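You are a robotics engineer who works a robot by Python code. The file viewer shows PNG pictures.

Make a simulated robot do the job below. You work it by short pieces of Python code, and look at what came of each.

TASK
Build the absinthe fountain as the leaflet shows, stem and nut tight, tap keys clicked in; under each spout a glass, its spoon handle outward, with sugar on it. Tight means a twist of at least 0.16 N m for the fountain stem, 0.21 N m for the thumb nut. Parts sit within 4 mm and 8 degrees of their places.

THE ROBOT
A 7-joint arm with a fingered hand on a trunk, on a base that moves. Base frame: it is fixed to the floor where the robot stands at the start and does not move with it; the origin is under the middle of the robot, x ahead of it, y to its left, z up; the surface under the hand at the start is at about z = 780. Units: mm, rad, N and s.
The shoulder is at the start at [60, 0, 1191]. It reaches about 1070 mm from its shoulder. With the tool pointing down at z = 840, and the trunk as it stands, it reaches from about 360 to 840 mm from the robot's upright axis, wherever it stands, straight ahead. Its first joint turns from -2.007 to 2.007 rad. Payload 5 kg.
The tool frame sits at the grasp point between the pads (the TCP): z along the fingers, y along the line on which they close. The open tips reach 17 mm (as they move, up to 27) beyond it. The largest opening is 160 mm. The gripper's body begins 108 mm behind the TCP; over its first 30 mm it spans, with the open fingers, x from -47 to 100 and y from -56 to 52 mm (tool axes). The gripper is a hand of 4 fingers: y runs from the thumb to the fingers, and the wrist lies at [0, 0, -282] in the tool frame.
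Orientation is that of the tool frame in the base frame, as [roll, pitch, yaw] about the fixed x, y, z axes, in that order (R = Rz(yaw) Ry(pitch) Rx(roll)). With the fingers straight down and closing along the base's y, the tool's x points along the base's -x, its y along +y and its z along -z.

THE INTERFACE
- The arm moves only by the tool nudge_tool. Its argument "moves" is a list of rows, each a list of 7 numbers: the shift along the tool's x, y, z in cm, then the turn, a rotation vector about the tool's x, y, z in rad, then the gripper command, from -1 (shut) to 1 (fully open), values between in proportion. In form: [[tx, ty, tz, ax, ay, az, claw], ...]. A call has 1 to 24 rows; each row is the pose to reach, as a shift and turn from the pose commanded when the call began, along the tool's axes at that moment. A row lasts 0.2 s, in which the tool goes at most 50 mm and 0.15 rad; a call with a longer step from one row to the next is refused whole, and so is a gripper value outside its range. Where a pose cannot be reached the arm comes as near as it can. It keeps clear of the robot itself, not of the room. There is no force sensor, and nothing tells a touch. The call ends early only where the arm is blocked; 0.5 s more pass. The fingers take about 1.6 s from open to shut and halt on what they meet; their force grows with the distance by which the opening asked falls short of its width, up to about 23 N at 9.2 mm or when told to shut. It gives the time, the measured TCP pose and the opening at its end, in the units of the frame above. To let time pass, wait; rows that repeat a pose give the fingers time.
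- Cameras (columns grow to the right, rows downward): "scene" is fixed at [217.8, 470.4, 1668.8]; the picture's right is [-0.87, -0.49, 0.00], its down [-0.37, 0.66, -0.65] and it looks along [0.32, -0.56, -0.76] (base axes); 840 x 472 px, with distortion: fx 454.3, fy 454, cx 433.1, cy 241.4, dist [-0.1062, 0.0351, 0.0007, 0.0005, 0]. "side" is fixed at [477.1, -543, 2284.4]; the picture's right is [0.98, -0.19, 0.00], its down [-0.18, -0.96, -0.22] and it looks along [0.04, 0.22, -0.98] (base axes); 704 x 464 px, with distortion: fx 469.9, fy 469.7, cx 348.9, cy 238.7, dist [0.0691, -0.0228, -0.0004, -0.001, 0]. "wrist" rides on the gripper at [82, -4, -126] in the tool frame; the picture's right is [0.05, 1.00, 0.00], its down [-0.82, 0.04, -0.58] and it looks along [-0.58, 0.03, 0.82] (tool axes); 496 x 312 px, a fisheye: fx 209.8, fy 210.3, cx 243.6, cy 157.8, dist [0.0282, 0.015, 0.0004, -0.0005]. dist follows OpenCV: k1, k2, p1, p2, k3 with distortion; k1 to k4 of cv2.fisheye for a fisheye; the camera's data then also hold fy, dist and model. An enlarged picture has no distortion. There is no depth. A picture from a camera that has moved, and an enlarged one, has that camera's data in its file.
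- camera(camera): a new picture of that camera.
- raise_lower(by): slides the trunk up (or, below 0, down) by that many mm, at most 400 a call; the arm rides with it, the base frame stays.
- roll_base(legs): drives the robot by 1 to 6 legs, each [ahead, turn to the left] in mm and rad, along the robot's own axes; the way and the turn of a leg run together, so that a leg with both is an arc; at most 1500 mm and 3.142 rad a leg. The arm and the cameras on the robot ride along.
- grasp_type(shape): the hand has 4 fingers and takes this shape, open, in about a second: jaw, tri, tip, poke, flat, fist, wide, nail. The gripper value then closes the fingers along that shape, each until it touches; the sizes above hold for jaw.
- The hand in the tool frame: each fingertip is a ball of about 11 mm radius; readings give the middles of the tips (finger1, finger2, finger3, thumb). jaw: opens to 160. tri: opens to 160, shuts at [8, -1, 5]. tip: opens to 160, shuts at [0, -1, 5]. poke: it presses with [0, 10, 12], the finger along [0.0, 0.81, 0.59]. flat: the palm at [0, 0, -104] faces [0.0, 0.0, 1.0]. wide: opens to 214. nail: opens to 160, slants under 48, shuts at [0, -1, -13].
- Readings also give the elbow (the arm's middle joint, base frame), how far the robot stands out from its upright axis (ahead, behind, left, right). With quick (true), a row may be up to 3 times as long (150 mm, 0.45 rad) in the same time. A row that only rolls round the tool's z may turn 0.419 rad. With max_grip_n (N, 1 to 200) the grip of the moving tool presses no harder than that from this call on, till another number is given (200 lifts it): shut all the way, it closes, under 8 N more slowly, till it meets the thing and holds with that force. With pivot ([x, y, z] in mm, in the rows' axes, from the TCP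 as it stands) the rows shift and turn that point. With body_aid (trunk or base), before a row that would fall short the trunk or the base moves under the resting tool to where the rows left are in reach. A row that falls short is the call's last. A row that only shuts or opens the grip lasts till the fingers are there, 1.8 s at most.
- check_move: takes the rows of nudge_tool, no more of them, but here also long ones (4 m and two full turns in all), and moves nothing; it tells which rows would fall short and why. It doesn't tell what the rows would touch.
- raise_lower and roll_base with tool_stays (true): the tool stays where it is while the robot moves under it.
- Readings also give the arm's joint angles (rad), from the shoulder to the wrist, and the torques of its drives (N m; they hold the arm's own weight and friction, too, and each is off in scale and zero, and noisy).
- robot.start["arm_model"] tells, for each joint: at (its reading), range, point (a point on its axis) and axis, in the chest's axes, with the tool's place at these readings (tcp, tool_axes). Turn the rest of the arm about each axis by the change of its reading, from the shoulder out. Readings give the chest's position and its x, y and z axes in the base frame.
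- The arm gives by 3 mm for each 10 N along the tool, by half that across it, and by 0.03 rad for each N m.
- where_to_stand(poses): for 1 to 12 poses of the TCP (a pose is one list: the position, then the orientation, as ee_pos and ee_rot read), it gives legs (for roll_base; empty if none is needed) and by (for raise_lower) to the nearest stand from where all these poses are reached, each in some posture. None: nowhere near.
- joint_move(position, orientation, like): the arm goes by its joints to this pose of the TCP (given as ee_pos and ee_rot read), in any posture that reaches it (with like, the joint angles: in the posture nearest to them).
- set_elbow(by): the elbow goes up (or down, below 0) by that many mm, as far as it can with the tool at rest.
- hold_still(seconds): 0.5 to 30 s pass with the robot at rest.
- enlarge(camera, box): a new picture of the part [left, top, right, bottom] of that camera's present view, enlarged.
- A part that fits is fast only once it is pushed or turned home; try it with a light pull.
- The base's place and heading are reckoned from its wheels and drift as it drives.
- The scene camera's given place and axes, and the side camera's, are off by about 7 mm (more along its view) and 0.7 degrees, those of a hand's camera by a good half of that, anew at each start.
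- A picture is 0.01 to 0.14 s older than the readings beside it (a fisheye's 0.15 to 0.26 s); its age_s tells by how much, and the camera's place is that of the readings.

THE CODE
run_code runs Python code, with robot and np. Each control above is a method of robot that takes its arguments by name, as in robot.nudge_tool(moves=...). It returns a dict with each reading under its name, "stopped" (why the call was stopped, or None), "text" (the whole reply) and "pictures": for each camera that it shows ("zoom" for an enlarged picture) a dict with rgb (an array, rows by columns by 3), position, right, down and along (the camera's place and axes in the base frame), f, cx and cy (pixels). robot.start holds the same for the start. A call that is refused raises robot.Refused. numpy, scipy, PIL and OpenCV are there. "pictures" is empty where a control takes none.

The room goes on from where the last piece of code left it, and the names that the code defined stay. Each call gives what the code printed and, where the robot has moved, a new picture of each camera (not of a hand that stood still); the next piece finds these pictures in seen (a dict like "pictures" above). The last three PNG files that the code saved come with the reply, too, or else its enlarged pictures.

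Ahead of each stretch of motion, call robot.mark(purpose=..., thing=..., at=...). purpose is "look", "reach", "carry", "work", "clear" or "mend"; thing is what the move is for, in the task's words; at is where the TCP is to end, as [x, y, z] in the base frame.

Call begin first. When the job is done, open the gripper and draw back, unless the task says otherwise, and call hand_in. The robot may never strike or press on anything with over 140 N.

Request:
begin()

```text
The code runs in /workdir/runs/start0.
time_s: 0.0
ee_pos: [472.2, -417.4, 1029.9]
ee_rot: [3.14, 0.001, 3.14]
width: 159.9
shape: jaw
fingertips: [[30.3, 89.9, 6.5], [0.1, 90.3, 7.2], [-29.0, 89.7, 6.7], [0.0, -91.8, 4.4]]
joint angles: [1.21, 0.625, 0.578, 1.611, -0.714, 1.199, -2.416]
joint torques: [-1.39, -23.23, 2.43, -12.25, -0.12, -0.04, -0.06]
elbow: [170.8, -227.7, 1484.3]
trunk travel left (down, up): [-800.0, 190.0]
robot x, y, heading: [3.6, 0.6, -0.0]
stands out: [538.0, 302.0, 345.0, 525.0]
chest position: [0.9, 0.0, 1189.9]
chest axes: [[1.0, 0.0, 0.0], [0.0, 1.0, 0.0001], [0.0, -0.0001, 1.0]]
at 0 s; pictures: scene, wrist, side
```

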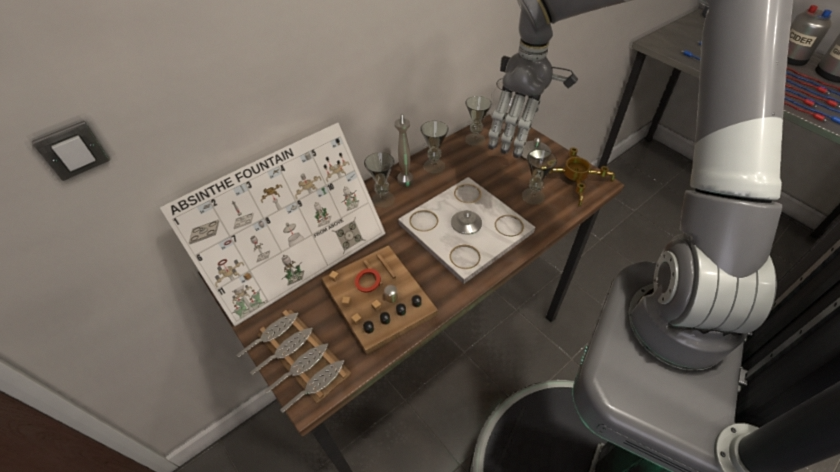

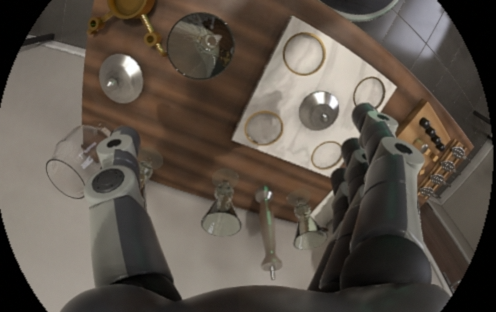

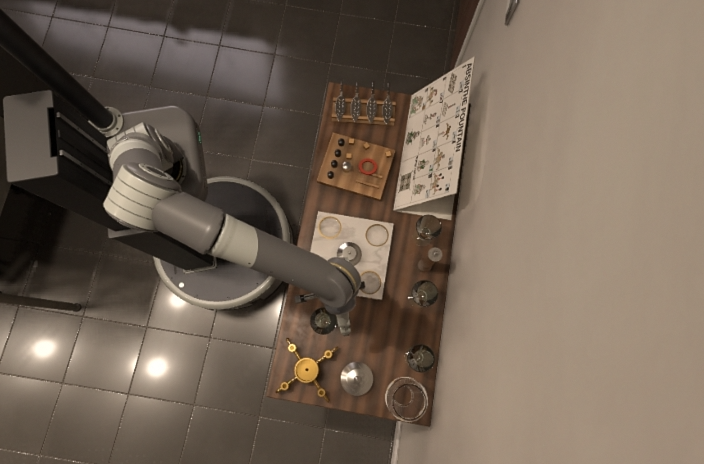

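```python
from PIL import Image
import cv2
def save(p,name):
    Image.fromarray(p['rgb'] if isinstance(p,dict) else p).save(name)
def zoom(cam,box,name=None):
    r=robot.enlarge(camera=cam,box=box)
    p=r['pictures']['zoom']
    if name: save(p,name)
    return p
p=zoom('scene',[155,115,395,330],'leaf.png')
print({k:v for k,v in p.items() if k!='rgb'},p['rgb'].shape)
print(robot.start.keys())
print(robot.start['arm_model'])
print({c:{k:v for k,v in p.items() if k!='rgb'} for c,p in robot.start['pictures'].items()})
```

```text
{'position': array([ 217.8,  470.4, 1668.8]), 'right': array([-0.8705, -0.4921,  0.    ]), 'down': array([-0.3746,  0.6626, -0.6486]), 'along': array([ 0.3192, -0.5646, -0.7611]), 'f': 958.5, 'cx': 767.6, 'cy': 279.7, 'age_s': 0.124} (475, 840, 3)
dict_keys(['stopped', 'text', 'time_s', 'ee_pos', 'ee_rot', 'width', 'shape', 'fingertips', 'joint angles', 'joint torques', 'elbow', 'trunk travel left (down, up)', 'robot x, y, heading', 'stands out', 'chest position', 'chest axes', 'pictures', 'arm_model'])
{'at': [1.20934, 0.62483, 0.57735, 1.61129, -0.71314, 1.19887, -2.41536], 'range': [[-1.95477, 1.95477], [-0.31416, 2.70526], [-2.56563, 2.56563], [0.03491, 2.56563], [-2.86234, 2.86234], [-2.86234, 2.86234], [-3.00197, 3.00197]], 'point': [[60.0, 0.1, -99.9], [60.0, 0.1, 0.1], [84.0, -63.4, 94.2], [169.7, -229.0, 294.5], [272.4, -304.2, 260.0], [470.7, -416.5, 120.3], [470.7, -416.5, 50.3]], 'axis': [[0.0, -0.0001, -1.0], [0.9354, 0.3537, 0.0], [0.2069, -0.5471, 0.8111], [0.6271, 0.7105, 0.3193], [0.7419, -0.4201, -0.5226], [0.6474, 0.5751, -0.5001], [0.0001, 0.0, -1.0]], 'slides': [False, False, False, False, False, False, False], 'tcp': [470.7, -416.5, -161.4], 'tool_axes': [[-1.0, -0.0001, -0.0001], [-0.0001, 1.0, 0.0], [0.0001, 0.0, -1.0]]}
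{'scene': {'position': array([ 217.8,  470.4, 1668.8]), 'right': array([-0.8705, -0.4921,  0.    ]), 'down': array([-0.3746,  0.6626, -0.6486]), 'along': array([ 0.3192, -0.5646, -0.7611]), 'f': 454.3, 'cx': 433.1, 'cy': 241.4, 'fy': 454.0, 'dist': array([-0.1062,  0.0351,  0.0007,  0.0005,  0.    ]), 'model': 'radial', 'age_s': 0.124}, 'wrist': {'position': array([ 388.4, -420.9, 1156.4]), 'right': array([-5.240e-02,  9.987e-01,  1.000e-04]), 'down': array([0.8148, 0.0427, 0.5783]), 'along': array([ 0.5774,  0.0303, -0.8159]), 'f': 209.8, 'cx': 243.6, 'cy': 157.8, 'fy': 210.3, 'dist': array([ 0.0282,  0.015 ,  0.0004, -0.0005]), 'model': 'fisheye', 'age_s': 0.245}, 'side': {'position': array([ 477.1, -543. , 2284.4]), 'right': array([ 0.9826, -0.1856,  0.    ]), 'down': array([-0.181 , -0.9585, -0.2204]), 'along': array([ 0.0409,  0.2165, -0.9754]), 'f': 469.9, 'cx': 348.9, 'cy': 238.7, 'fy': 469.7, 'dist': array([ 0.0691, -0.0228, -0.0004, -0.001 ,  0.    ]), 'model': 'radial', 'age_s': 0.104}}
at 0 s; pictures: leaf.png
```

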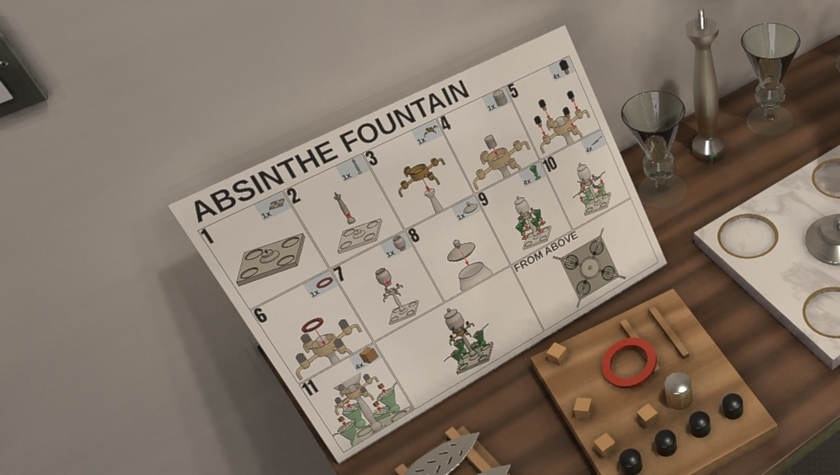

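```python
p=zoom('scene',[175,175,280,255],'a.png')
p=zoom('scene',[255,135,365,215],'b.png')
p=zoom('scene',[205,235,315,320],'c.png')
```

```text
at 0 s; pictures: a.png, b.png, c.png
```

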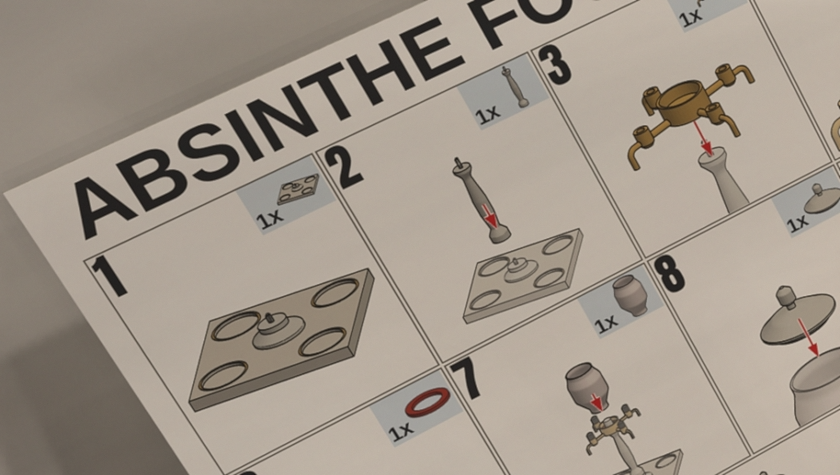

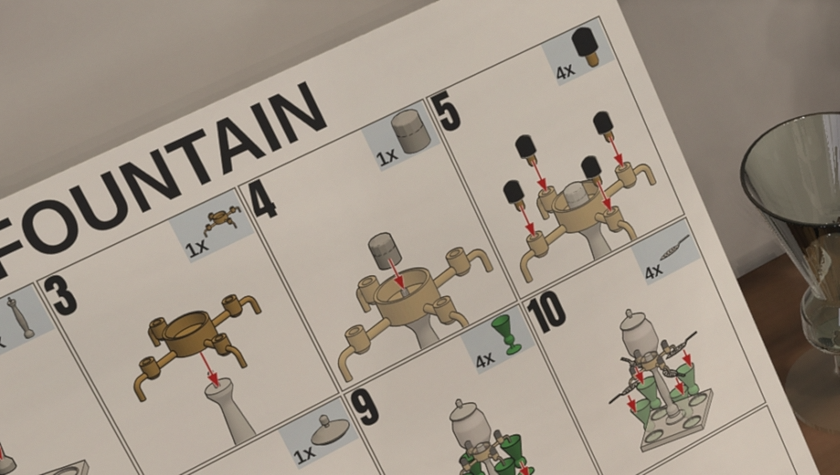

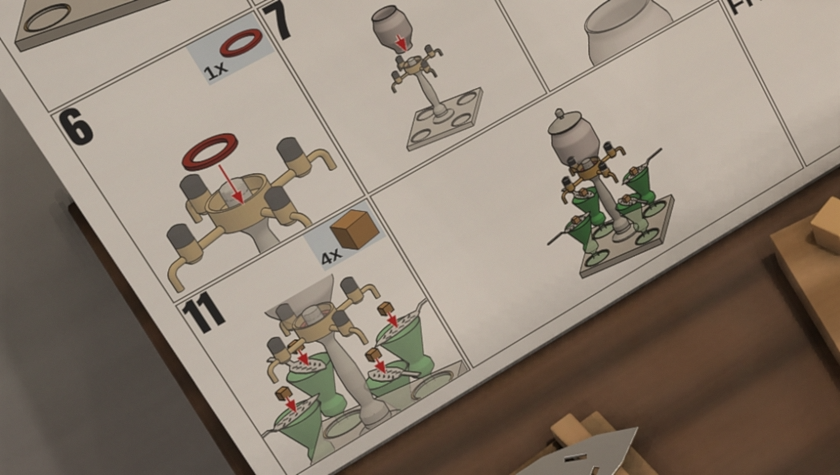

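```python
p=zoom('scene',[270,185,385,290],'a.png')
p=zoom('scene',[315,240,445,360],'b.png')
p=zoom('scene',[230,300,360,420],'c.png')
```

```text
at 0 s; pictures: a.png, b.png, c.png
```

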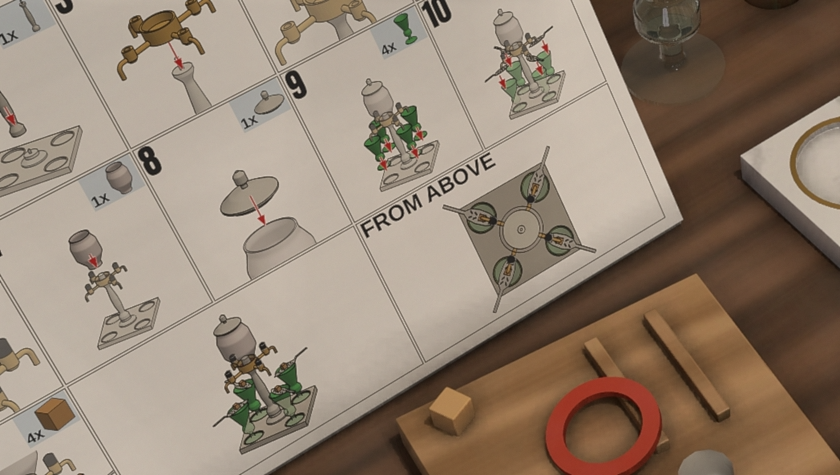

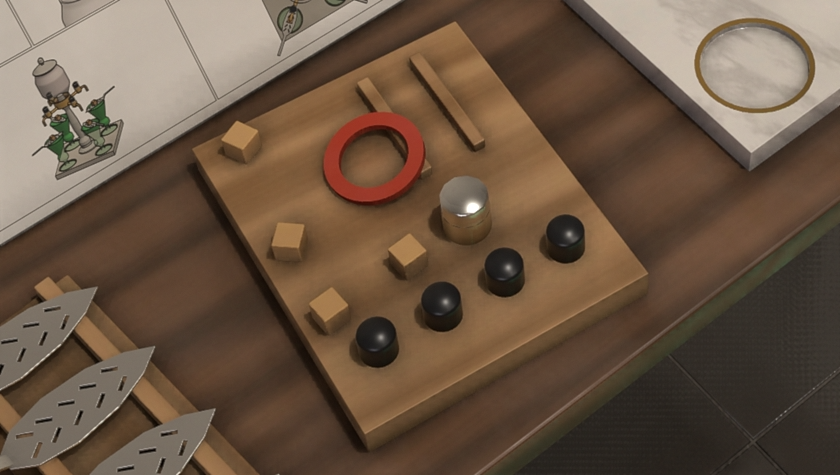

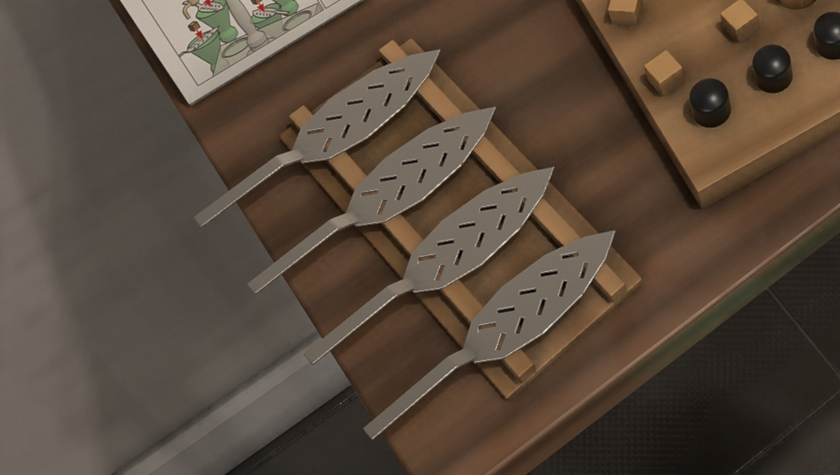

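```python
p=zoom('scene',[355,100,495,210],'a.png')
p=zoom('scene',[395,170,540,285],'b.png')
p=zoom('scene',[500,115,630,215],'c.png')
```

```text
at 0 s; pictures: a.png, b.png, c.png
```

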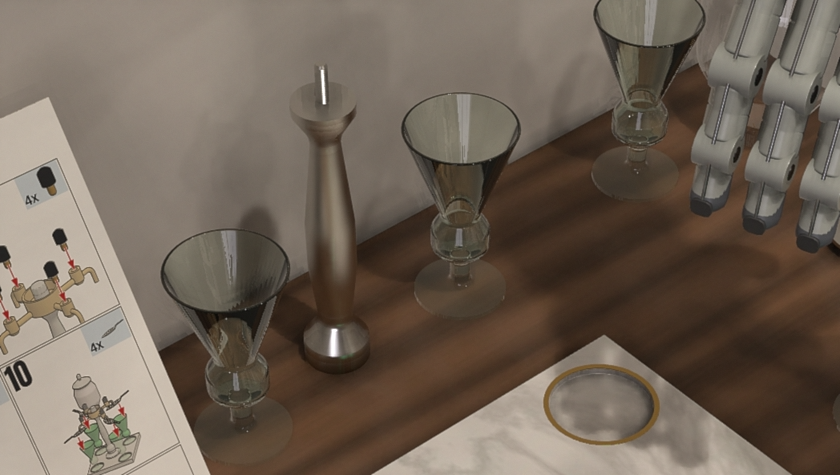

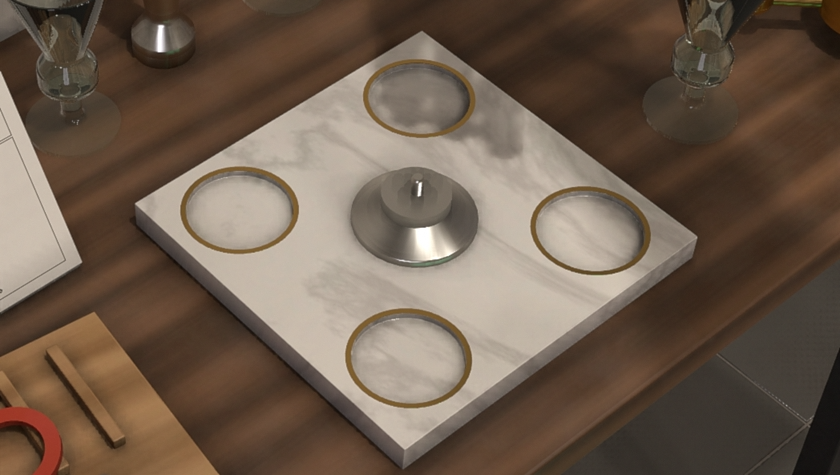

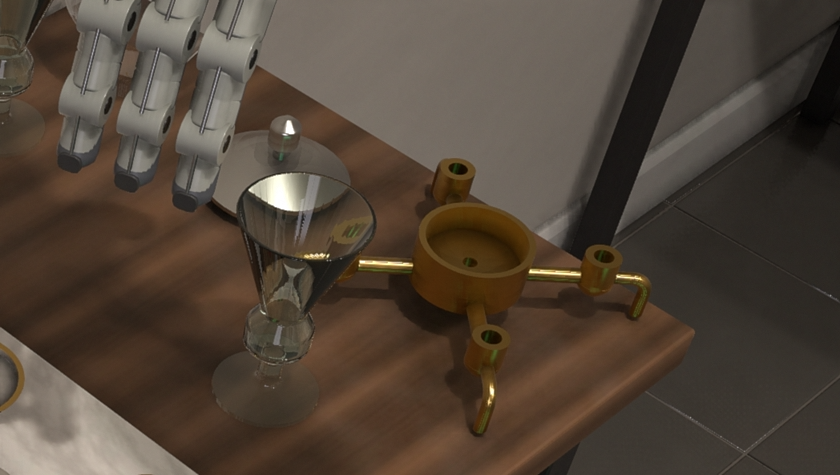

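```python
p=zoom('side',[265,325,445,435],'a.png')
p=zoom('side',[300,200,460,320],'b.png')
p=zoom('side',[300,75,430,205],'c.png')
```

```text
at 0 s; pictures: a.png, b.png, c.png
```

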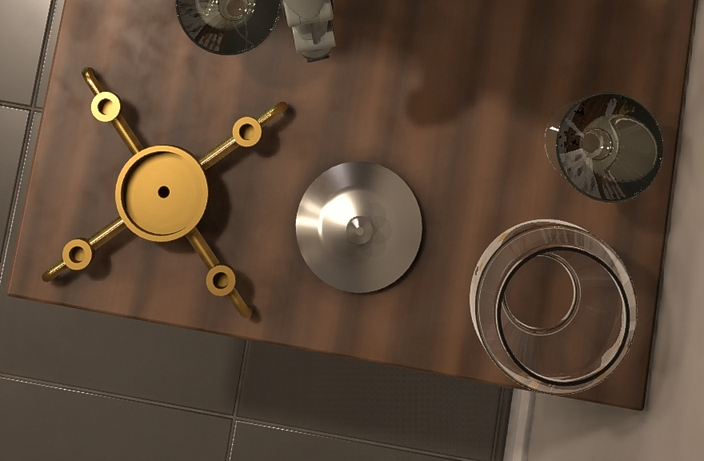

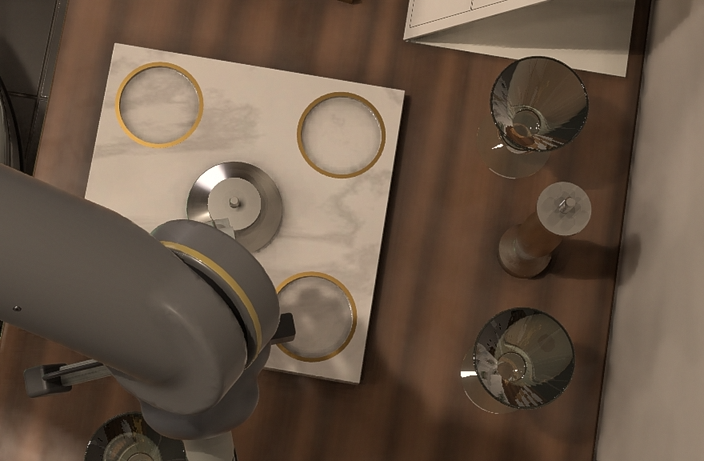

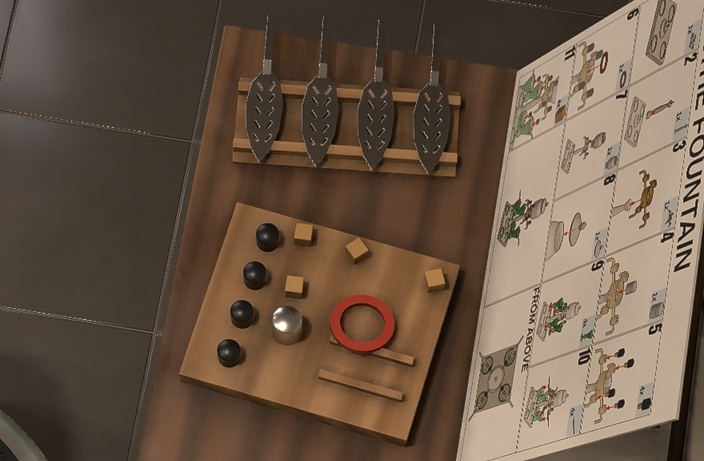

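```python
import time, pickle, os
from scipy.spatial.transform import Rotation as Rot
from scipy.optimize import least_squares
np.set_printoptions(precision=3,suppress=True,linewidth=160)
CAM0={c:{k:v for k,v in p.items() if k!='rgb'} for c,p in robot.start['pictures'].items()}
for box in ([400,180,540,259],[400,180,470,220],[400,180,440,200]):
    p=zoom('scene',box); print(box,p['f'],p['cx'],p['cy'],p['rgb'].shape,p['right'],p['along'])
for box in ([300,200,417,277],[300,200,360,240]):
    p=zoom('side',box); print(box,p['f'],p['cx'],p['cy'],p['rgb'].shape,p['right'],p['along'])
for box in ([200,100,283,152],[50,20,150,80],[0,0,496,312]):
    p=zoom('wrist',box); print(box,p['f'],p['cx'],p['cy'],p['rgb'].shape,p['right'],p['down'],p['along'])
save(p,'a.png')
```

```text
[400, 180, 540, 259] 2704.8 198.0 368.8 (475, 840, 3) [-0.871 -0.492  0.   ] [ 0.319 -0.565 -0.761]
[400, 180, 470, 220] 5366.9 397.5 727.7 (475, 840, 3) [-0.871 -0.492  0.   ] [ 0.319 -0.565 -0.761]
[400, 180, 440, 200] 6440.3 606.5 967.5 (475, 840, 3) [-0.871 -0.492  0.   ] [ 0.319 -0.565 -0.761]
[300, 200, 417, 277] 2812.2 294.7 231.3 (461, 704, 3) [ 0.983 -0.186  0.   ] [ 0.041  0.216 -0.975]
[300, 200, 360, 240] 5417.4 569.6 445.7 (461, 704, 3) [ 0.983 -0.186  0.   ] [ 0.041  0.216 -0.975]
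[200, 100, 283, 152] 1209.0 260.5 436.7 (496, 496, 3) [-0.052  0.999  0.   ] [0.815 0.043 0.578] [ 0.577  0.03  -0.816]
[50, 20, 150, 80] 490.3 739.5 611.5 (496, 496, 3) [-0.052  0.999  0.   ] [0.815 0.043 0.578] [ 0.577  0.03  -0.816]
[0, 0, 496, 312] 115.6 247.8 247.8 (496, 496, 3) [-0.052  0.999  0.   ] [0.815 0.043 0.578] [ 0.577  0.03  -0.816]
at 0 s; pictures: a.png
```

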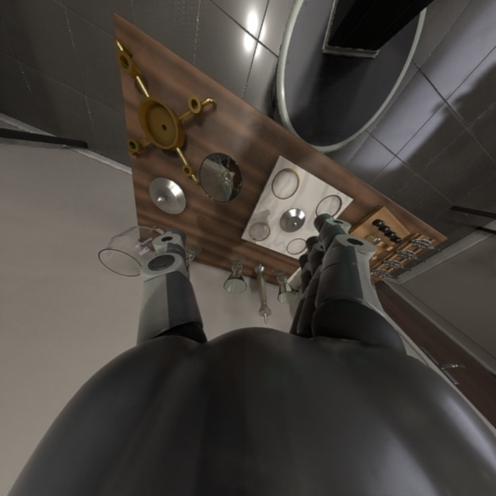

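```python
lib = r'''
import numpy as np, cv2, pickle
from PIL import Image
from scipy.spatial.transform import Rotation as Rot
from scipy.optimize import least_squares
from scipy.ndimage import map_coordinates, gaussian_filter
def orth(R):
    u,s,vt=np.linalg.svd(R); return u@vt
def camRt(p):
    R=orth(np.array([p['right'],p['down'],p['along']]).T); t=np.array(p['position'],float)
    c=CORR.get(p.get('cam'))
    if c is not None:
        t=t+R@c[:3]; R=R@Rot.from_rotvec(c[3:6]).as_matrix()
    return R,t
CORR={}
def proj(p,P):
    P=np.asarray(P,float); one=P.ndim==1; P=np.atleast_2d(P)
    R,t=camRt(p); Q=(P-t)@R
    x=Q[:,0]/Q[:,2]; y=Q[:,1]/Q[:,2]
    m=p.get('model'); fy=p.get('fy',p['f'])
    if m=='radial':
        k1,k2,p1,p2,k3=p['dist']; r2=x*x+y*y; s=1+k1*r2+k2*r2**2+k3*r2**3
        x,y=x*s+2*p1*x*y+p2*(r2+2*x*x), y*s+p1*(r2+2*y*y)+2*p2*x*y
    elif m=='fisheye':
        k=p['dist']; rr=np.hypot(Q[:,0],Q[:,1])+1e-12; th=np.arctan2(rr,Q[:,2])
        td=th*(1+k[0]*th**2+k[1]*th**4+k[2]*th**6+k[3]*th**8)
        x=Q[:,0]/rr*td; y=Q[:,1]/rr*td
    uv=np.stack([p['f']*x+p['cx'],fy*y+p['cy']],1)
    return uv[0] if one else uv
def ray(p,uv):
    R,t=camRt(p); m=p.get('model'); fy=p.get('fy',p['f'])
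    x=(uv[0]-p['cx'])/p['f']; y=(uv[1]-p['cy'])/fy
    if m=='radial':
        q=cv2.undistortPoints(np.array([[[x,y]]],float),np.eye(3),np.array(p['dist'],float))[0,0]; x,y=q
    elif m=='fisheye':
        q=cv2.fisheye.undistortPoints(np.array([[[x,y]]],float),np.eye(3),np.array(p['dist'],float))[0,0]; x,y=q
    d=R@np.array([x,y,1.]); return t,d/np.linalg.norm(d)
def onz(p,uv,z):
    t,d=ray(p,uv); return t+d*(z-t[2])/d[2]
def tri(*obs):
    A=np.zeros((3,3)); b=np.zeros(3); rs=[ray(p,uv) for p,uv in obs]
    for t,d in rs:
        M=np.eye(3)-np.outer(d,d); A+=M; b+=M@t
    P=np.linalg.solve(A,b)
    return P,[round(float(np.linalg.norm(np.cross(P-t,d))),2) for t,d in rs]
def circ(c,r,n=72,a0=0,a1=2*np.pi,R=None):
    a=np.linspace(a0,a1,n,endpoint=(a1-a0<6.28))
    v=np.stack([r*np.cos(a),r*np.sin(a),0*a],1)
    if R is not None: v=v@R.T
    return np.asarray(c,float)+v
def draw(p,curves=(),pts=(),name='a.png',scale=1,grid=False,gamma=1,ret=False):
    im=p['rgb'].copy()
    if gamma!=1: im=(255*(im/255.)**gamma).astype(np.uint8)
    if scale!=1: im=cv2.resize(im,None,fx=scale,fy=scale,interpolation=cv2.INTER_CUBIC)
    S=lambda uv:(uv+0.5)*scale-0.5
    if grid:
        for x in range(0,p['rgb'].shape[1],50):
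            cv2.line(im,(int(x*scale),0),(int(x*scale),8),(0,255,255),1); cv2.putText(im,str(x),(int(x*scale)+2,18),0,0.33,(0,255,255),1)
        for y in range(0,p['rgb'].shape[0],50):
            cv2.line(im,(0,int(y*scale)),(8,int(y*scale)),(0,255,255),1); cv2.putText(im,str(y),(10,int(y*scale)+4),0,0.33,(0,255,255),1)
    for c in curves:
        for u in S(proj(p,np.atleast_2d(c))):
            if np.all(np.abs(u)<1e4): cv2.circle(im,(int(round(u[0])),int(round(u[1]))),0,(0,255,0),1)
    for P in pts:
        u=S(proj(p,P))
        if np.all(np.abs(u)<1e4): cv2.drawMarker(im,(int(round(u[0])),int(round(u[1]))),(255,0,255),cv2.MARKER_CROSS,9,1)
    if ret: return im
    Image.fromarray(im).save(name)
def seg(a,b,n=40):
    return np.linspace(np.asarray(a,float),np.asarray(b,float),n)
def montage(ims,name,cols=2):
    h=max(i.shape[0] for i in ims); w=max(i.shape[1] for i in ims); rows=(len(ims)+cols-1)//cols
    M=np.zeros((h*rows,w*cols,3),np.uint8)
    for k,i in enumerate(ims): M[(k//cols)*h:(k//cols)*h+i.shape[0],(k%cols)*w:(k%cols)*w+i.shape[1]]=i
    Image.fromarray(M).save(name)
'''
open('lib.py','w').write(lib); exec(lib)
for c in CAM0: CAM0[c]['cam']=c
def zoom(cam,box,name=None):
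    r=robot.enlarge(camera=cam,box=[float(b) for b in box])
    p=dict(r['pictures']['zoom']); p['cam']=cam
    if name: save(p,name)
    return p
SZ={'scene':(840,472),'side':(704,464),'wrist':(496,312)}
def rawcam(cam):
    if cam!='wrist': return CAM0[cam]
    p=dict(robot.camera(camera='wrist')['pictures']['wrist']); p['cam']='wrist'; return p
def look(cam,P,mag=6,raw=None):
    raw=raw or rawcam(cam); u=proj(raw,P); W,H=SZ[cam]
    w=W/mag; h=(H if cam!='wrist' else W)/mag
    h=min(h,H); w=min(w,W)
    l=np.clip(u[0]-w/2,0,W-w); t=np.clip(u[1]-h/2,0,H-h)
    return zoom(cam,[round(l),round(t),round(l+w),round(t+h)])
S,D=CAM0['scene'],CAM0['side']
W0=dict(CAM0['wrist'])
rough={'basestud':((467,217),(348.5,252)),'stemtop':((402,116),(436,252)),'manif':((576,170),(307,369)),
'nut':((390,290),(346,165)),'key1':((369,325),(341,141)),'key4':((416,299),(330,174)),'lid':((537,144),(357,378)),
'glassA':((378,162),(429,227)),'glassB':((434,129),(425,293)),'glassC':((478,103),(421,358)),'glassD':((540,158),(323,320)),
'tablecorner':((303,434),(329,82)),'tablecorner2':((623,186),(268,396))}
for k,(a,b) in rough.items(): print(k,*tri((S,a),(D,b)))
```

```text
basestud [ 530.874 -262.233  834.122] [2.26, 2.26]
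stemtop [ 762.417 -340.423 1011.18 ] [3.28, 3.28]
manif [ 344.858 -586.65   828.796] [2.78, 2.78]
nut [576.696  23.281 838.661] [2.65, 2.65]
key1 [574.874 113.943 824.97 ] [0.48, 0.48]
key4 [520.089   7.534 824.519] [2.44, 2.44]
lid [ 485.034 -639.445  831.405] [1.79, 1.79]
glassA [ 780.162 -247.539  921.464] [4.56, 4.56]
glassB [ 724.084 -438.203  923.932] [4.1, 4.1]
glassC [ 672.96  -612.591  926.444] [4.81, 4.81]
glassD [ 422.845 -459.901  928.842] [5.24, 5.24]
tablecorner [573.548 359.528 777.049] [3.55, 3.55]
tablecorner2 [ 210.68  -642.925  784.988] [0.5, 0.5]
at 0 s; pictures: none, as the robot has not moved
```

```python
Z0={}
tg={'base':[531,-262,810],'stem':[762,-340,900],'manif':[345,-587,810],'tray':[610,45,810],'lid':[485,-639,810],'res':[640,-730,850],
'gA':[780,-247,860],'gB':[724,-438,860],'gC':[673,-612,860],'gD':[423,-460,860],'spoons':[660,270,810],'hand':[472,-400,1050]}
for k,P in tg.items():
    for c in ('scene','side'):
        Z0[k,c]=look(c,P,6 if k not in('base','spoons') or c=='side' else 4.5)
for k in ('base','stem','manif','lid','res','gA','gB','gC','gD','tray'):
    Z0[k,'wrist']=look('wrist',tg[k],4 if k in('base','stem') else 5,raw=W0)
pickle.dump(Z0,open('Z0.pk','wb'))
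montage([draw(Z0[k,'wrist'],ret=True,grid=True,gamma=.75) for k in ('base','stem','manif','lid','res','gD')],'a.png',3)
draw(Z0['tray','scene'],name='b.png',grid=True,scale=1.6)
draw(Z0['tray','side'],name='c.png',grid=True,scale=1.8)
```

```text
at 0 s; pictures: a.png, b.png, c.png
```

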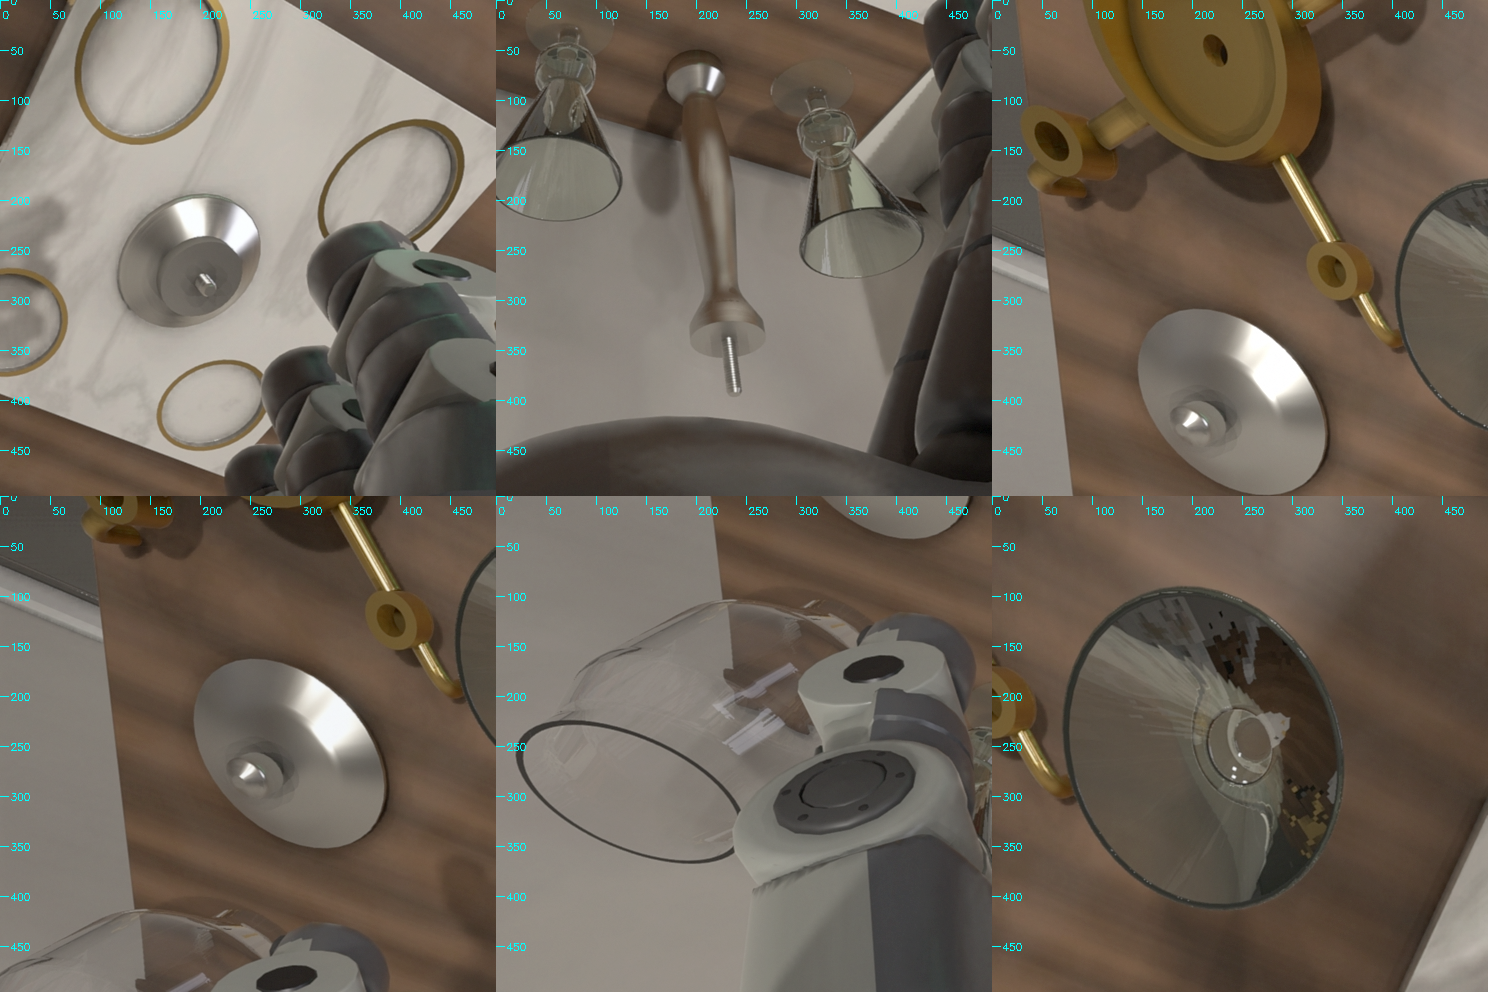

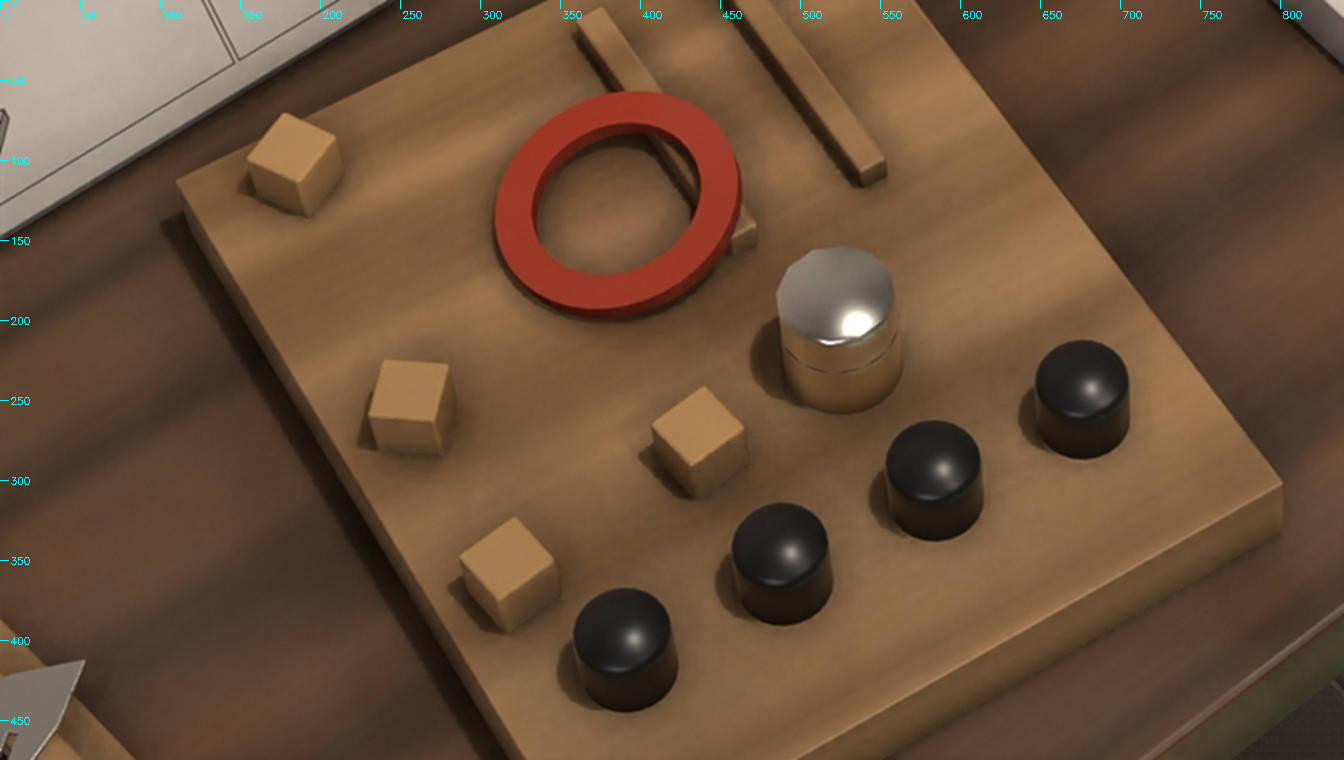

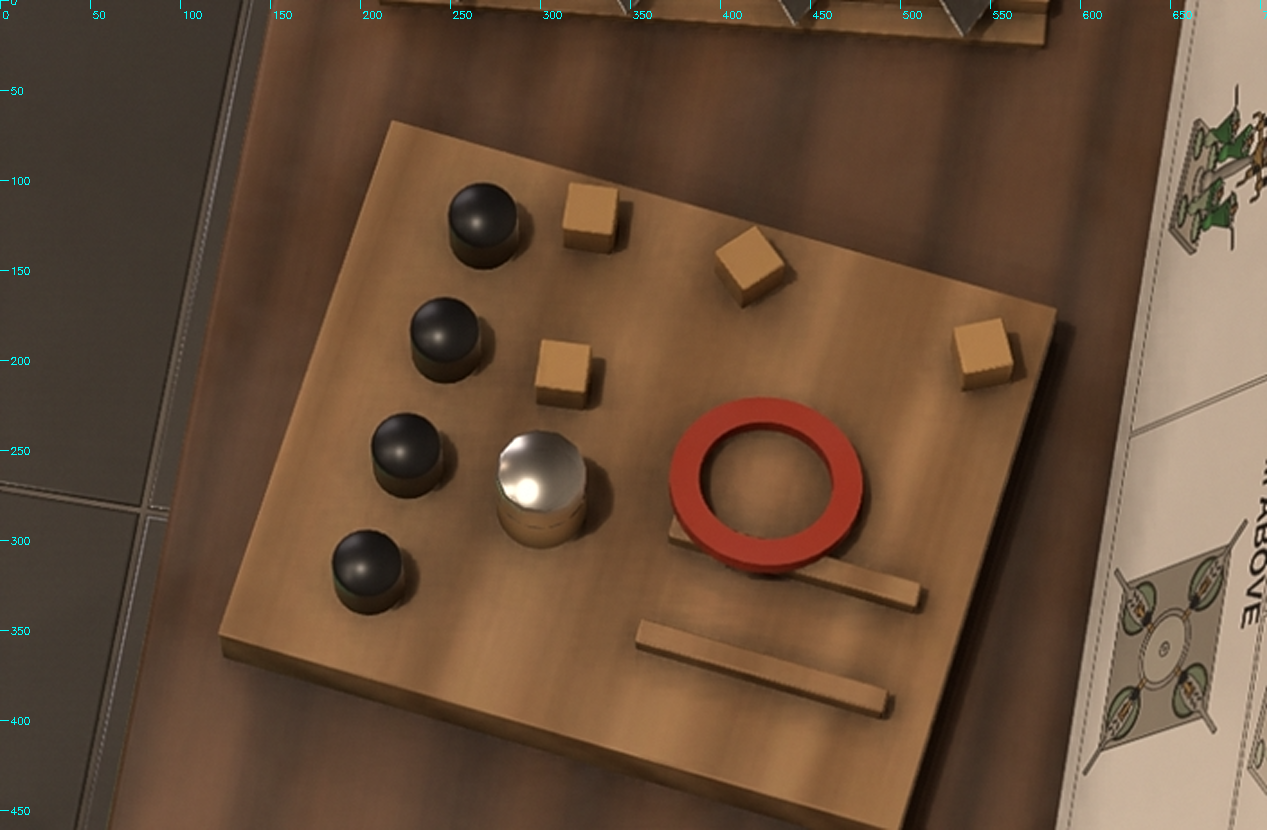

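```python
draw(Z0['base','scene'],name='a.png',grid=True,scale=1.5)
draw(Z0['base','side'],name='b.png',grid=True,scale=1.5)
montage([draw(Z0[k,c],ret=True,grid=True) for k in ('manif','stem') for c in ('scene','side')],'c.png',2)
```

```text
at 0 s; pictures: a.png, b.png, c.png
```

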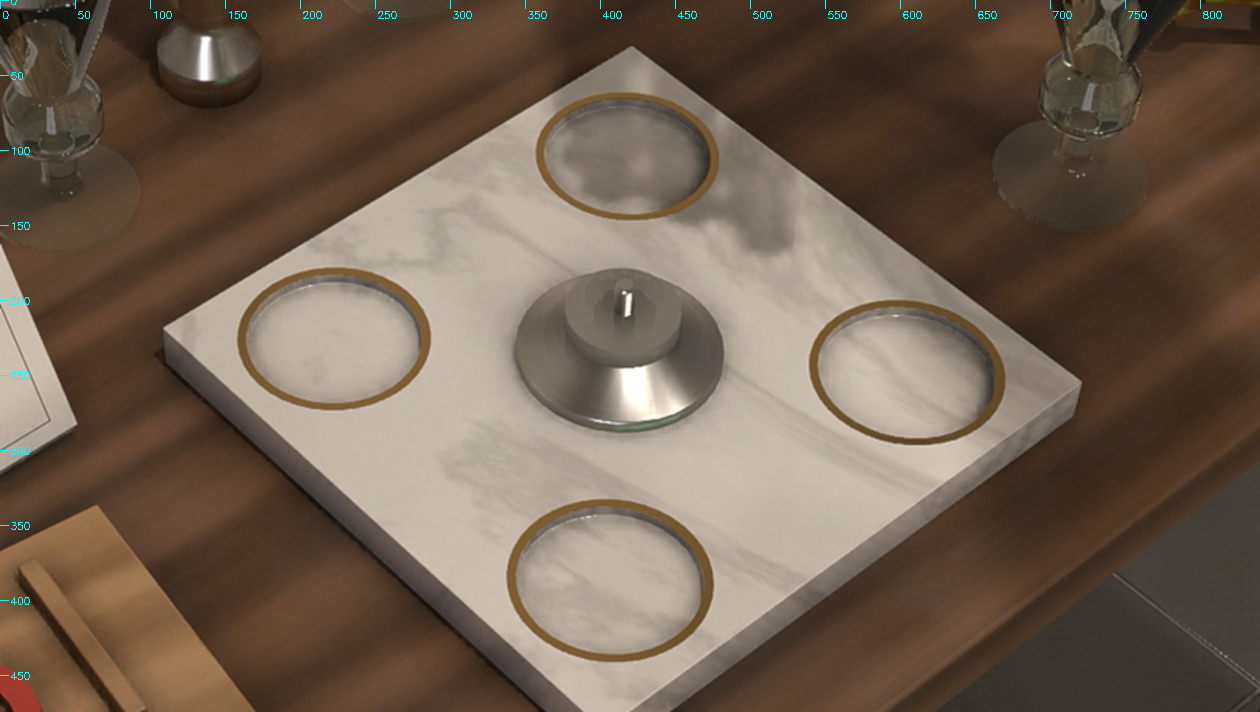

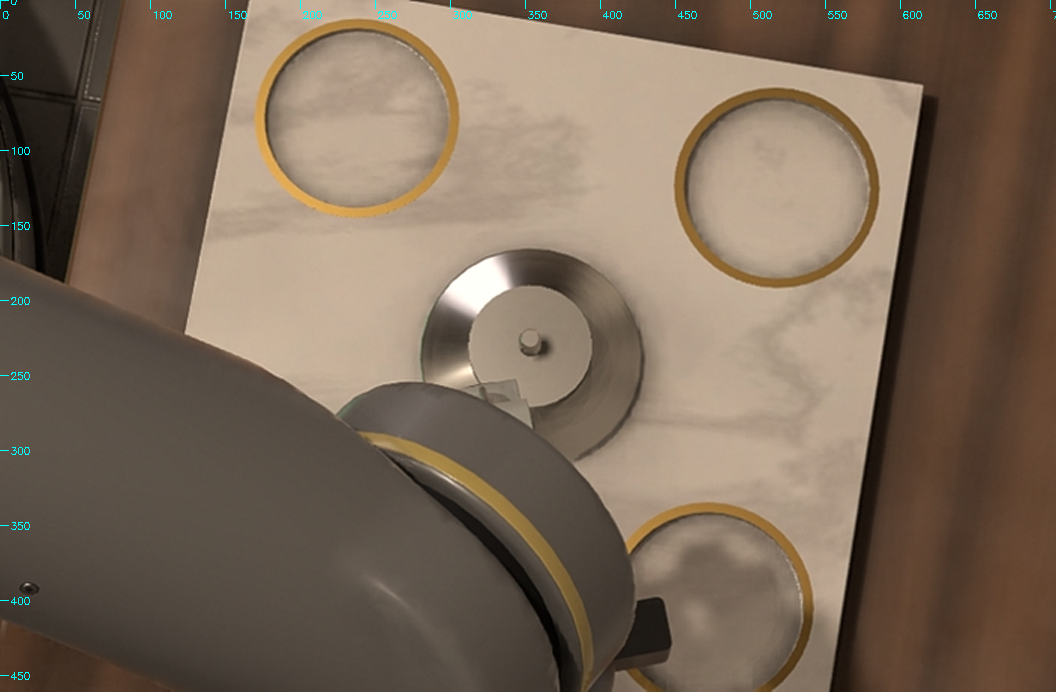

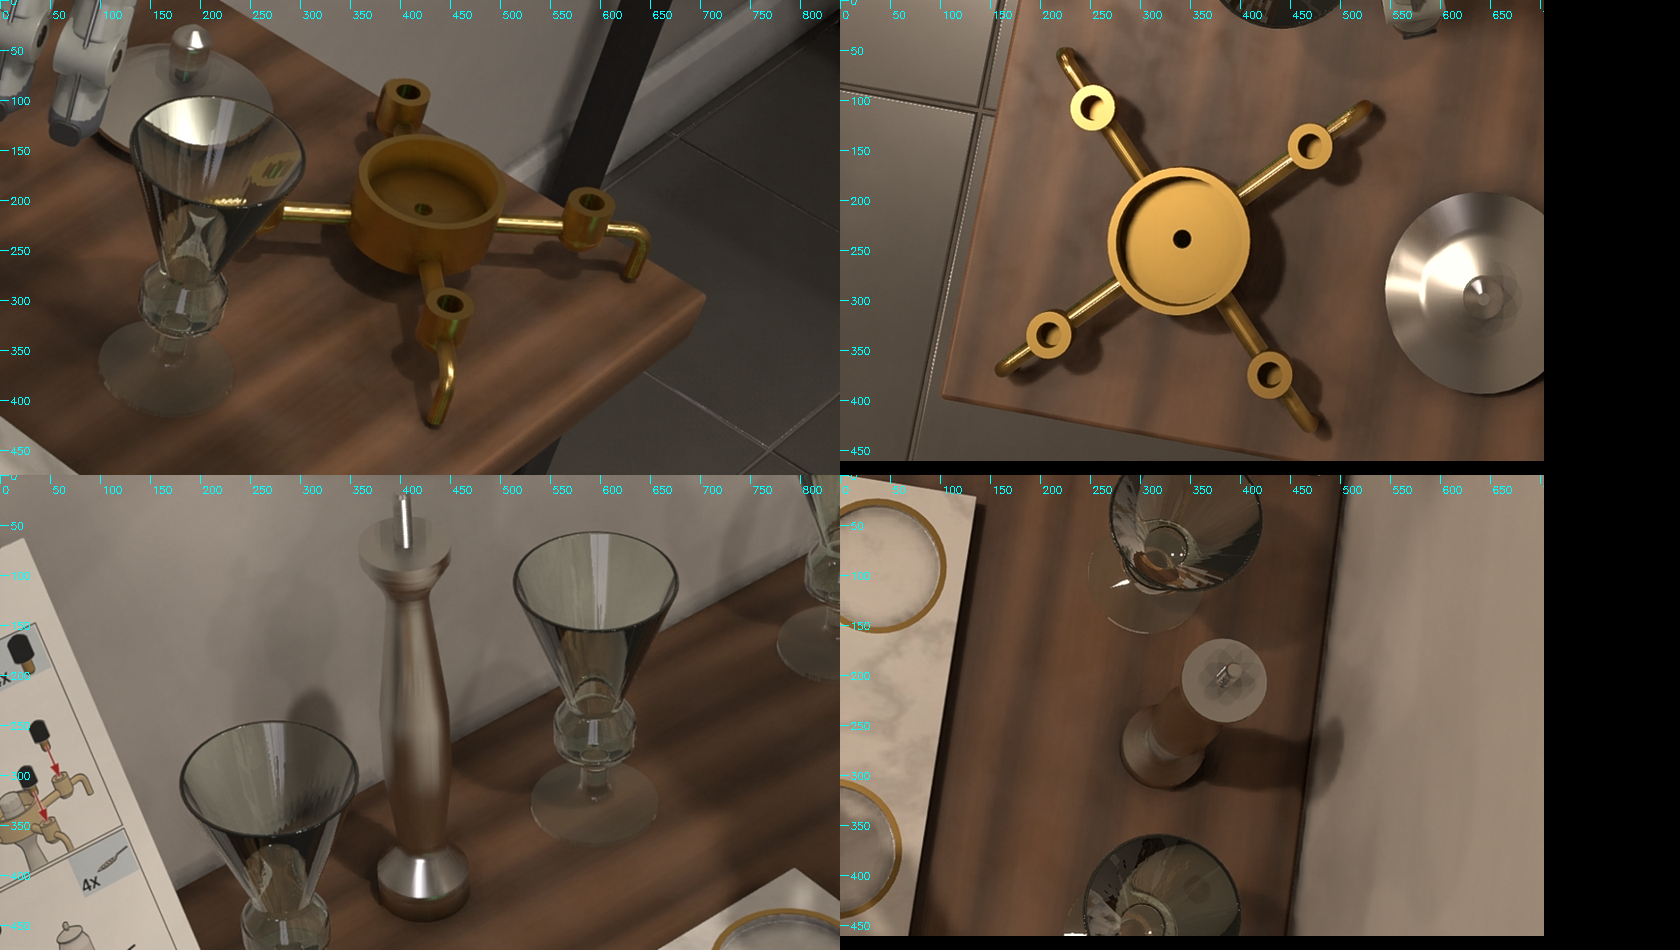

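```python
lib2=r'''
def rays(p,uv):
    R,t=camRt(p); uv=np.atleast_2d(uv)
    d=np.c_[(uv[:,0]-p['cx'])/p['f'],(uv[:,1]-p['cy'])/p['f'],np.ones(len(uv))]@R.T
    return t,d
def cres(p,uv,c,r,Rc=None):
    t,d=rays(p,uv); c=np.asarray(c,float)
    if Rc is None: Rc=np.eye(3)
    tl=(t-c)@Rc; dl=d@Rc
    Q=tl+dl*(-tl[2]/dl[:,2])[:,None]; a=np.arctan2(Q[:,1],Q[:,0])
    f=lambda a: proj(p,c+np.stack([r*np.cos(a),r*np.sin(a),0*a],1)@Rc.T)
    for it in range(2):
        u0=f(a); T=(f(a+1e-3)-u0)/1e-3; L=np.linalg.norm(T,axis=1); T=T/L[:,None]
        if it==0: a=a+np.clip(((uv-u0)*T).sum(1)/L,-.3,.3)
    return (uv-u0)[:,0]*T[:,1]-(uv-u0)[:,1]*T[:,0]
def smooth(p,sig=0.8):
    if p.get('_sig')!=sig:
        p['_sm']=np.stack([gaussian_filter(np.sqrt(p['rgb'][...,k].astype(float)*255),sig) for k in range(3)],-1); p['_sig']=sig
    return p['_sm']
def edges(p,P0,P1,w=5,mode='edge',thr=2.0,out=None):
    im=smooth(p); u0=proj(p,P0); T=proj(p,P1)-u0; T/=np.linalg.norm(T,axis=1)[:,None]; N=np.c_[T[:,1],-T[:,0]]
    if out is not None:
        N*=np.sign(((proj(p,out)-u0)*N).sum(1))[:,None]
    s=np.arange(-w-2,w+2.01,0.25); H,W=im.shape[:2]; res=[]
    for u,n,tt in zip(u0,N,T):
        q=u+s[:,None]*n
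        if q.min()<2 or q[:,0].max()>W-3 or q[:,1].max()>H-3: continue
        v=np.mean([np.stack([map_coordinates(im[...,k],[q[:,1]+j*tt[1],q[:,0]+j*tt[0]],order=1) for k in range(3)],1) for j in(-1,0,1)],0)
        g=np.zeros(len(s)); dv=(v[4:]-v[:-4])
        if mode=='edge': g[2:-2]=np.linalg.norm(dv,axis=1)/1.732
        elif mode=='up': g[2:-2]=dv.mean(1)
        elif mode=='down': g[2:-2]=-dv.mean(1)
        elif mode=='dark': m=v.mean(1); g[8:-8]=(m[16:]+m[:-16])/2-m[8:-8]
        else: g[2:-2]=dv@np.array(mode,float)
        g[:8]=0; g[-8:]=0
        k=np.argmax(g)
        if g[k]<thr or k<=8 or k>=len(s)-9: continue
        den=g[k-1]-2*g[k]+g[k+1]; o=0.5*(g[k-1]-g[k+1])/den if den<0 else 0
        res.append(u+(s[k]+o*0.25)*n)
    return np.array(res).reshape(-1,2)
def cedges(p,c,r,w=5,mode='edge',n=90,arc=(0,2*np.pi),thr=2.0,Rc=None):
    return edges(p,circ(c,r,n,arc[0],arc[1],Rc),circ(c,r,n,arc[0]+1e-3,arc[1]+1e-3,Rc),w,mode,thr,out=circ(c,r*1.02,n,arc[0],arc[1],Rc))
def fitc(p,c,r,ws=(7,4,2.5),mode='edge',arc=(0,2*np.pi),fixr=False,thr=2.0,n=90):
    c=np.array(c,float); x=np.array([c[0],c[1],r]); r0=r
    for w in ws:
        uv=cedges(p,[x[0],x[1],c[2]],x[2],w,mode,n,arc,thr)
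        if len(uv)<6: return None
        fn=lambda x:np.r_[cres(p,uv,[x[0],x[1],c[2]],x[2]),(x[2]-r0)*(100 if fixr else 0.01)]
        x=least_squares(fn,x,loss='cauchy',f_scale=0.6).x
    e=fn(x)[:-1]; ok=np.abs(e)<1.0
    return dict(p=p,uv=uv[ok],c=np.array([x[0],x[1],c[2]]),r=x[2],n=int(ok.sum()),rms=float(np.sqrt(np.mean(e[ok]**2))))
def crop(p,P,half=100,scale=2,curves=(),pts=(),uvs=(),gamma=1):
    im=draw(p,curves,pts,scale=scale,ret=True,gamma=gamma)
    for uv in uvs:
        for u in (np.atleast_2d(uv)+.5)*scale-.5: cv2.circle(im,(int(round(u[0])),int(round(u[1]))),1,(255,0,0),-1)
    u=(proj(p,P)*scale).astype(int); h=int(half*scale)
    im=np.pad(im,((h,h),(h,h),(0,0))); u=np.clip(u,0,[im.shape[1]-2*h,im.shape[0]-2*h])
    return im[u[1]:u[1]+2*h,u[0]:u[0]+2*h]
'''
open('lib2.py','w').write(lib2); exec(lib2)
OBS=[]  # (name, fit)
ims=[]
def add(name,p,uv,z,r,show=True,**kw):
    c=onz(p,uv,z) if len(uv)==2 else np.array(uv,float)
    f=fitc(p,c,r,**kw)
    if f is None: print(name,p['cam'],'FAIL'); return
    print(name,p['cam'],f['c'],round(f['r'],2),f['n'],round(f['rms'],2))
    OBS.append((name,f))
    if show:
        h=np.abs(proj(p,circ(f['c'],f['r']))-proj(p,f['c'])).max()*1.3
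        ims.append(crop(p,f['c'],h,130/h,uvs=[f['uv']]))
    return f
GOLD=(-0.5,0,1.0)
bs,bd,bw=Z0['base','scene'],Z0['base','side'],Z0['base','wrist']
# rings: NL near-left, FL far-left, FR far-right, NR near-right
for nm,uv in dict(NL=(406.5,387),FL=(222.5,226),FR=(418.5,104),NR=(604.5,248)).items(): add('ring'+nm,bs,uv,802,36,mode=GOLD)
for nm,uv in dict(NL=(238,78),FL=(518,125),FR=(473,403)).items(): add('ring'+nm,bd,uv,802,36,mode=GOLD)
Z0['base2','wrist']=zoom('wrist',[235,25,345,155]); Z0['base3','wrist']=zoom('wrist',[300,65,400,180])
for nm,k in dict(NR='base2',FR='base2',NL='base3',FL='base3').items():
    uv0=dict(NR=(304,54),FR=(264,128),NL=(369,94),FL=(328,155))[nm]
    add('ring'+nm,Z0[k,'wrist'],onz(W0,uv0,802),802,36,mode=GOLD,ws=(10,6,3))
add('boss',bs,(415.5,211),822,21.5); add('boss',bd,(353.5,230.5),822,21.5); add('boss',bw,(199,276),822,21.5)
ms,md,mw=Z0['manif','scene'],Z0['manif','side'],Z0['manif','wrist']
add('cup',ms,(432,180),835,37); add('cup',md,(339,241),835,37)
for nm,a,b in (('t1',(450,305),(252,107)),('t2',(590,202),(208,335)),('t3',(407,92),(430,375))):
    add(nm,ms,a,838,11.5,ws=(4,2.5,2)); add(nm,md,b,838,11.5,ws=(4,2.5,2))
add('t4',md,(470,146),838,11.5,ws=(4,2.5,2)); add('t4',mw,(345,270),838,11.5,ws=(5,3,2)); add('t3',mw,(53,140),838,11.5,ws=(6,3,2))
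ss,sd,sw=Z0['stem','scene'],Z0['stem','side'],Z0['stem','wrist']
add('stemtop',ss,(404,68),985,20,ws=(4,3,2),thr=1); add('stemtop',sd,(384,205),985,20,thr=1)
montage(ims,'a.png',6)
```

```text
ringNL scene [ 489.784 -168.727  802.   ] 37.72 90 0.18
ringFL scene [ 638.149 -223.289  802.   ] 37.77 90 0.18
ringFR scene [ 584.603 -371.696  802.   ] 37.83 90 0.23
ringNR scene [ 436.265 -316.944  802.   ] 37.72 90 0.18
ringNL side [ 484.929 -164.765  802.   ] 37.43 90 0.13
ringFL side [ 631.018 -219.056  802.   ] 37.4 90 0.1
ringFR side [ 576.508 -365.246  802.   ] 37.38 51 0.11
ringNR wrist [ 424.503 -317.492  802.   ] 37.2 90 0.15
ringFR wrist [ 570.492 -372.267  802.   ] 37.34 90 0.15
ringNL wrist [ 479.019 -172.627  802.   ] 36.94 71 0.14
ringFL wrist [ 624.989 -226.774  802.   ] 37.16 78 0.17
boss scene [ 538.902 -274.528  822.   ] 22.46 72 0.27
boss side [ 530.776 -264.191  822.   ] 22.08 80 0.24
boss wrist [ 526.615 -269.84   822.   ] 22.16 74 0.21
cup scene [ 348.089 -604.039  835.   ] 35.61 83 0.29
cup side [ 340.08  -589.384  835.   ] 35.09 90 0.12
t1 scene [ 313.238 -518.428  838.   ] 11.04 89 0.18
t1 side [ 308.896 -518.437  838.   ] 11.03 90 0.12
t2 scene [ 275.622 -622.698  838.   ] 11.11 85 0.21
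t2 side [ 270.61  -621.259  838.   ] 10.98 90 0.16
t3 scene [ 379.856 -661.331  838.   ] 11.15 66 0.3
t3 side [ 373.362 -659.584  838.   ] 10.96 90 0.11
t4 side [ 411.651 -556.824  838.   ] 10.98 90 0.18
t4 wrist [ 404.025 -560.052  838.   ] 10.78 86 0.13
t3 wrist [ 365.888 -661.574  838.   ] 10.8 85 0.2
stemtop scene [ 771.582 -346.778  985.   ] 20.24 69 0.25
stemtop side [ 761.228 -343.515  985.   ] 20.0 90 0.11
at 0 s; pictures: a.png
```

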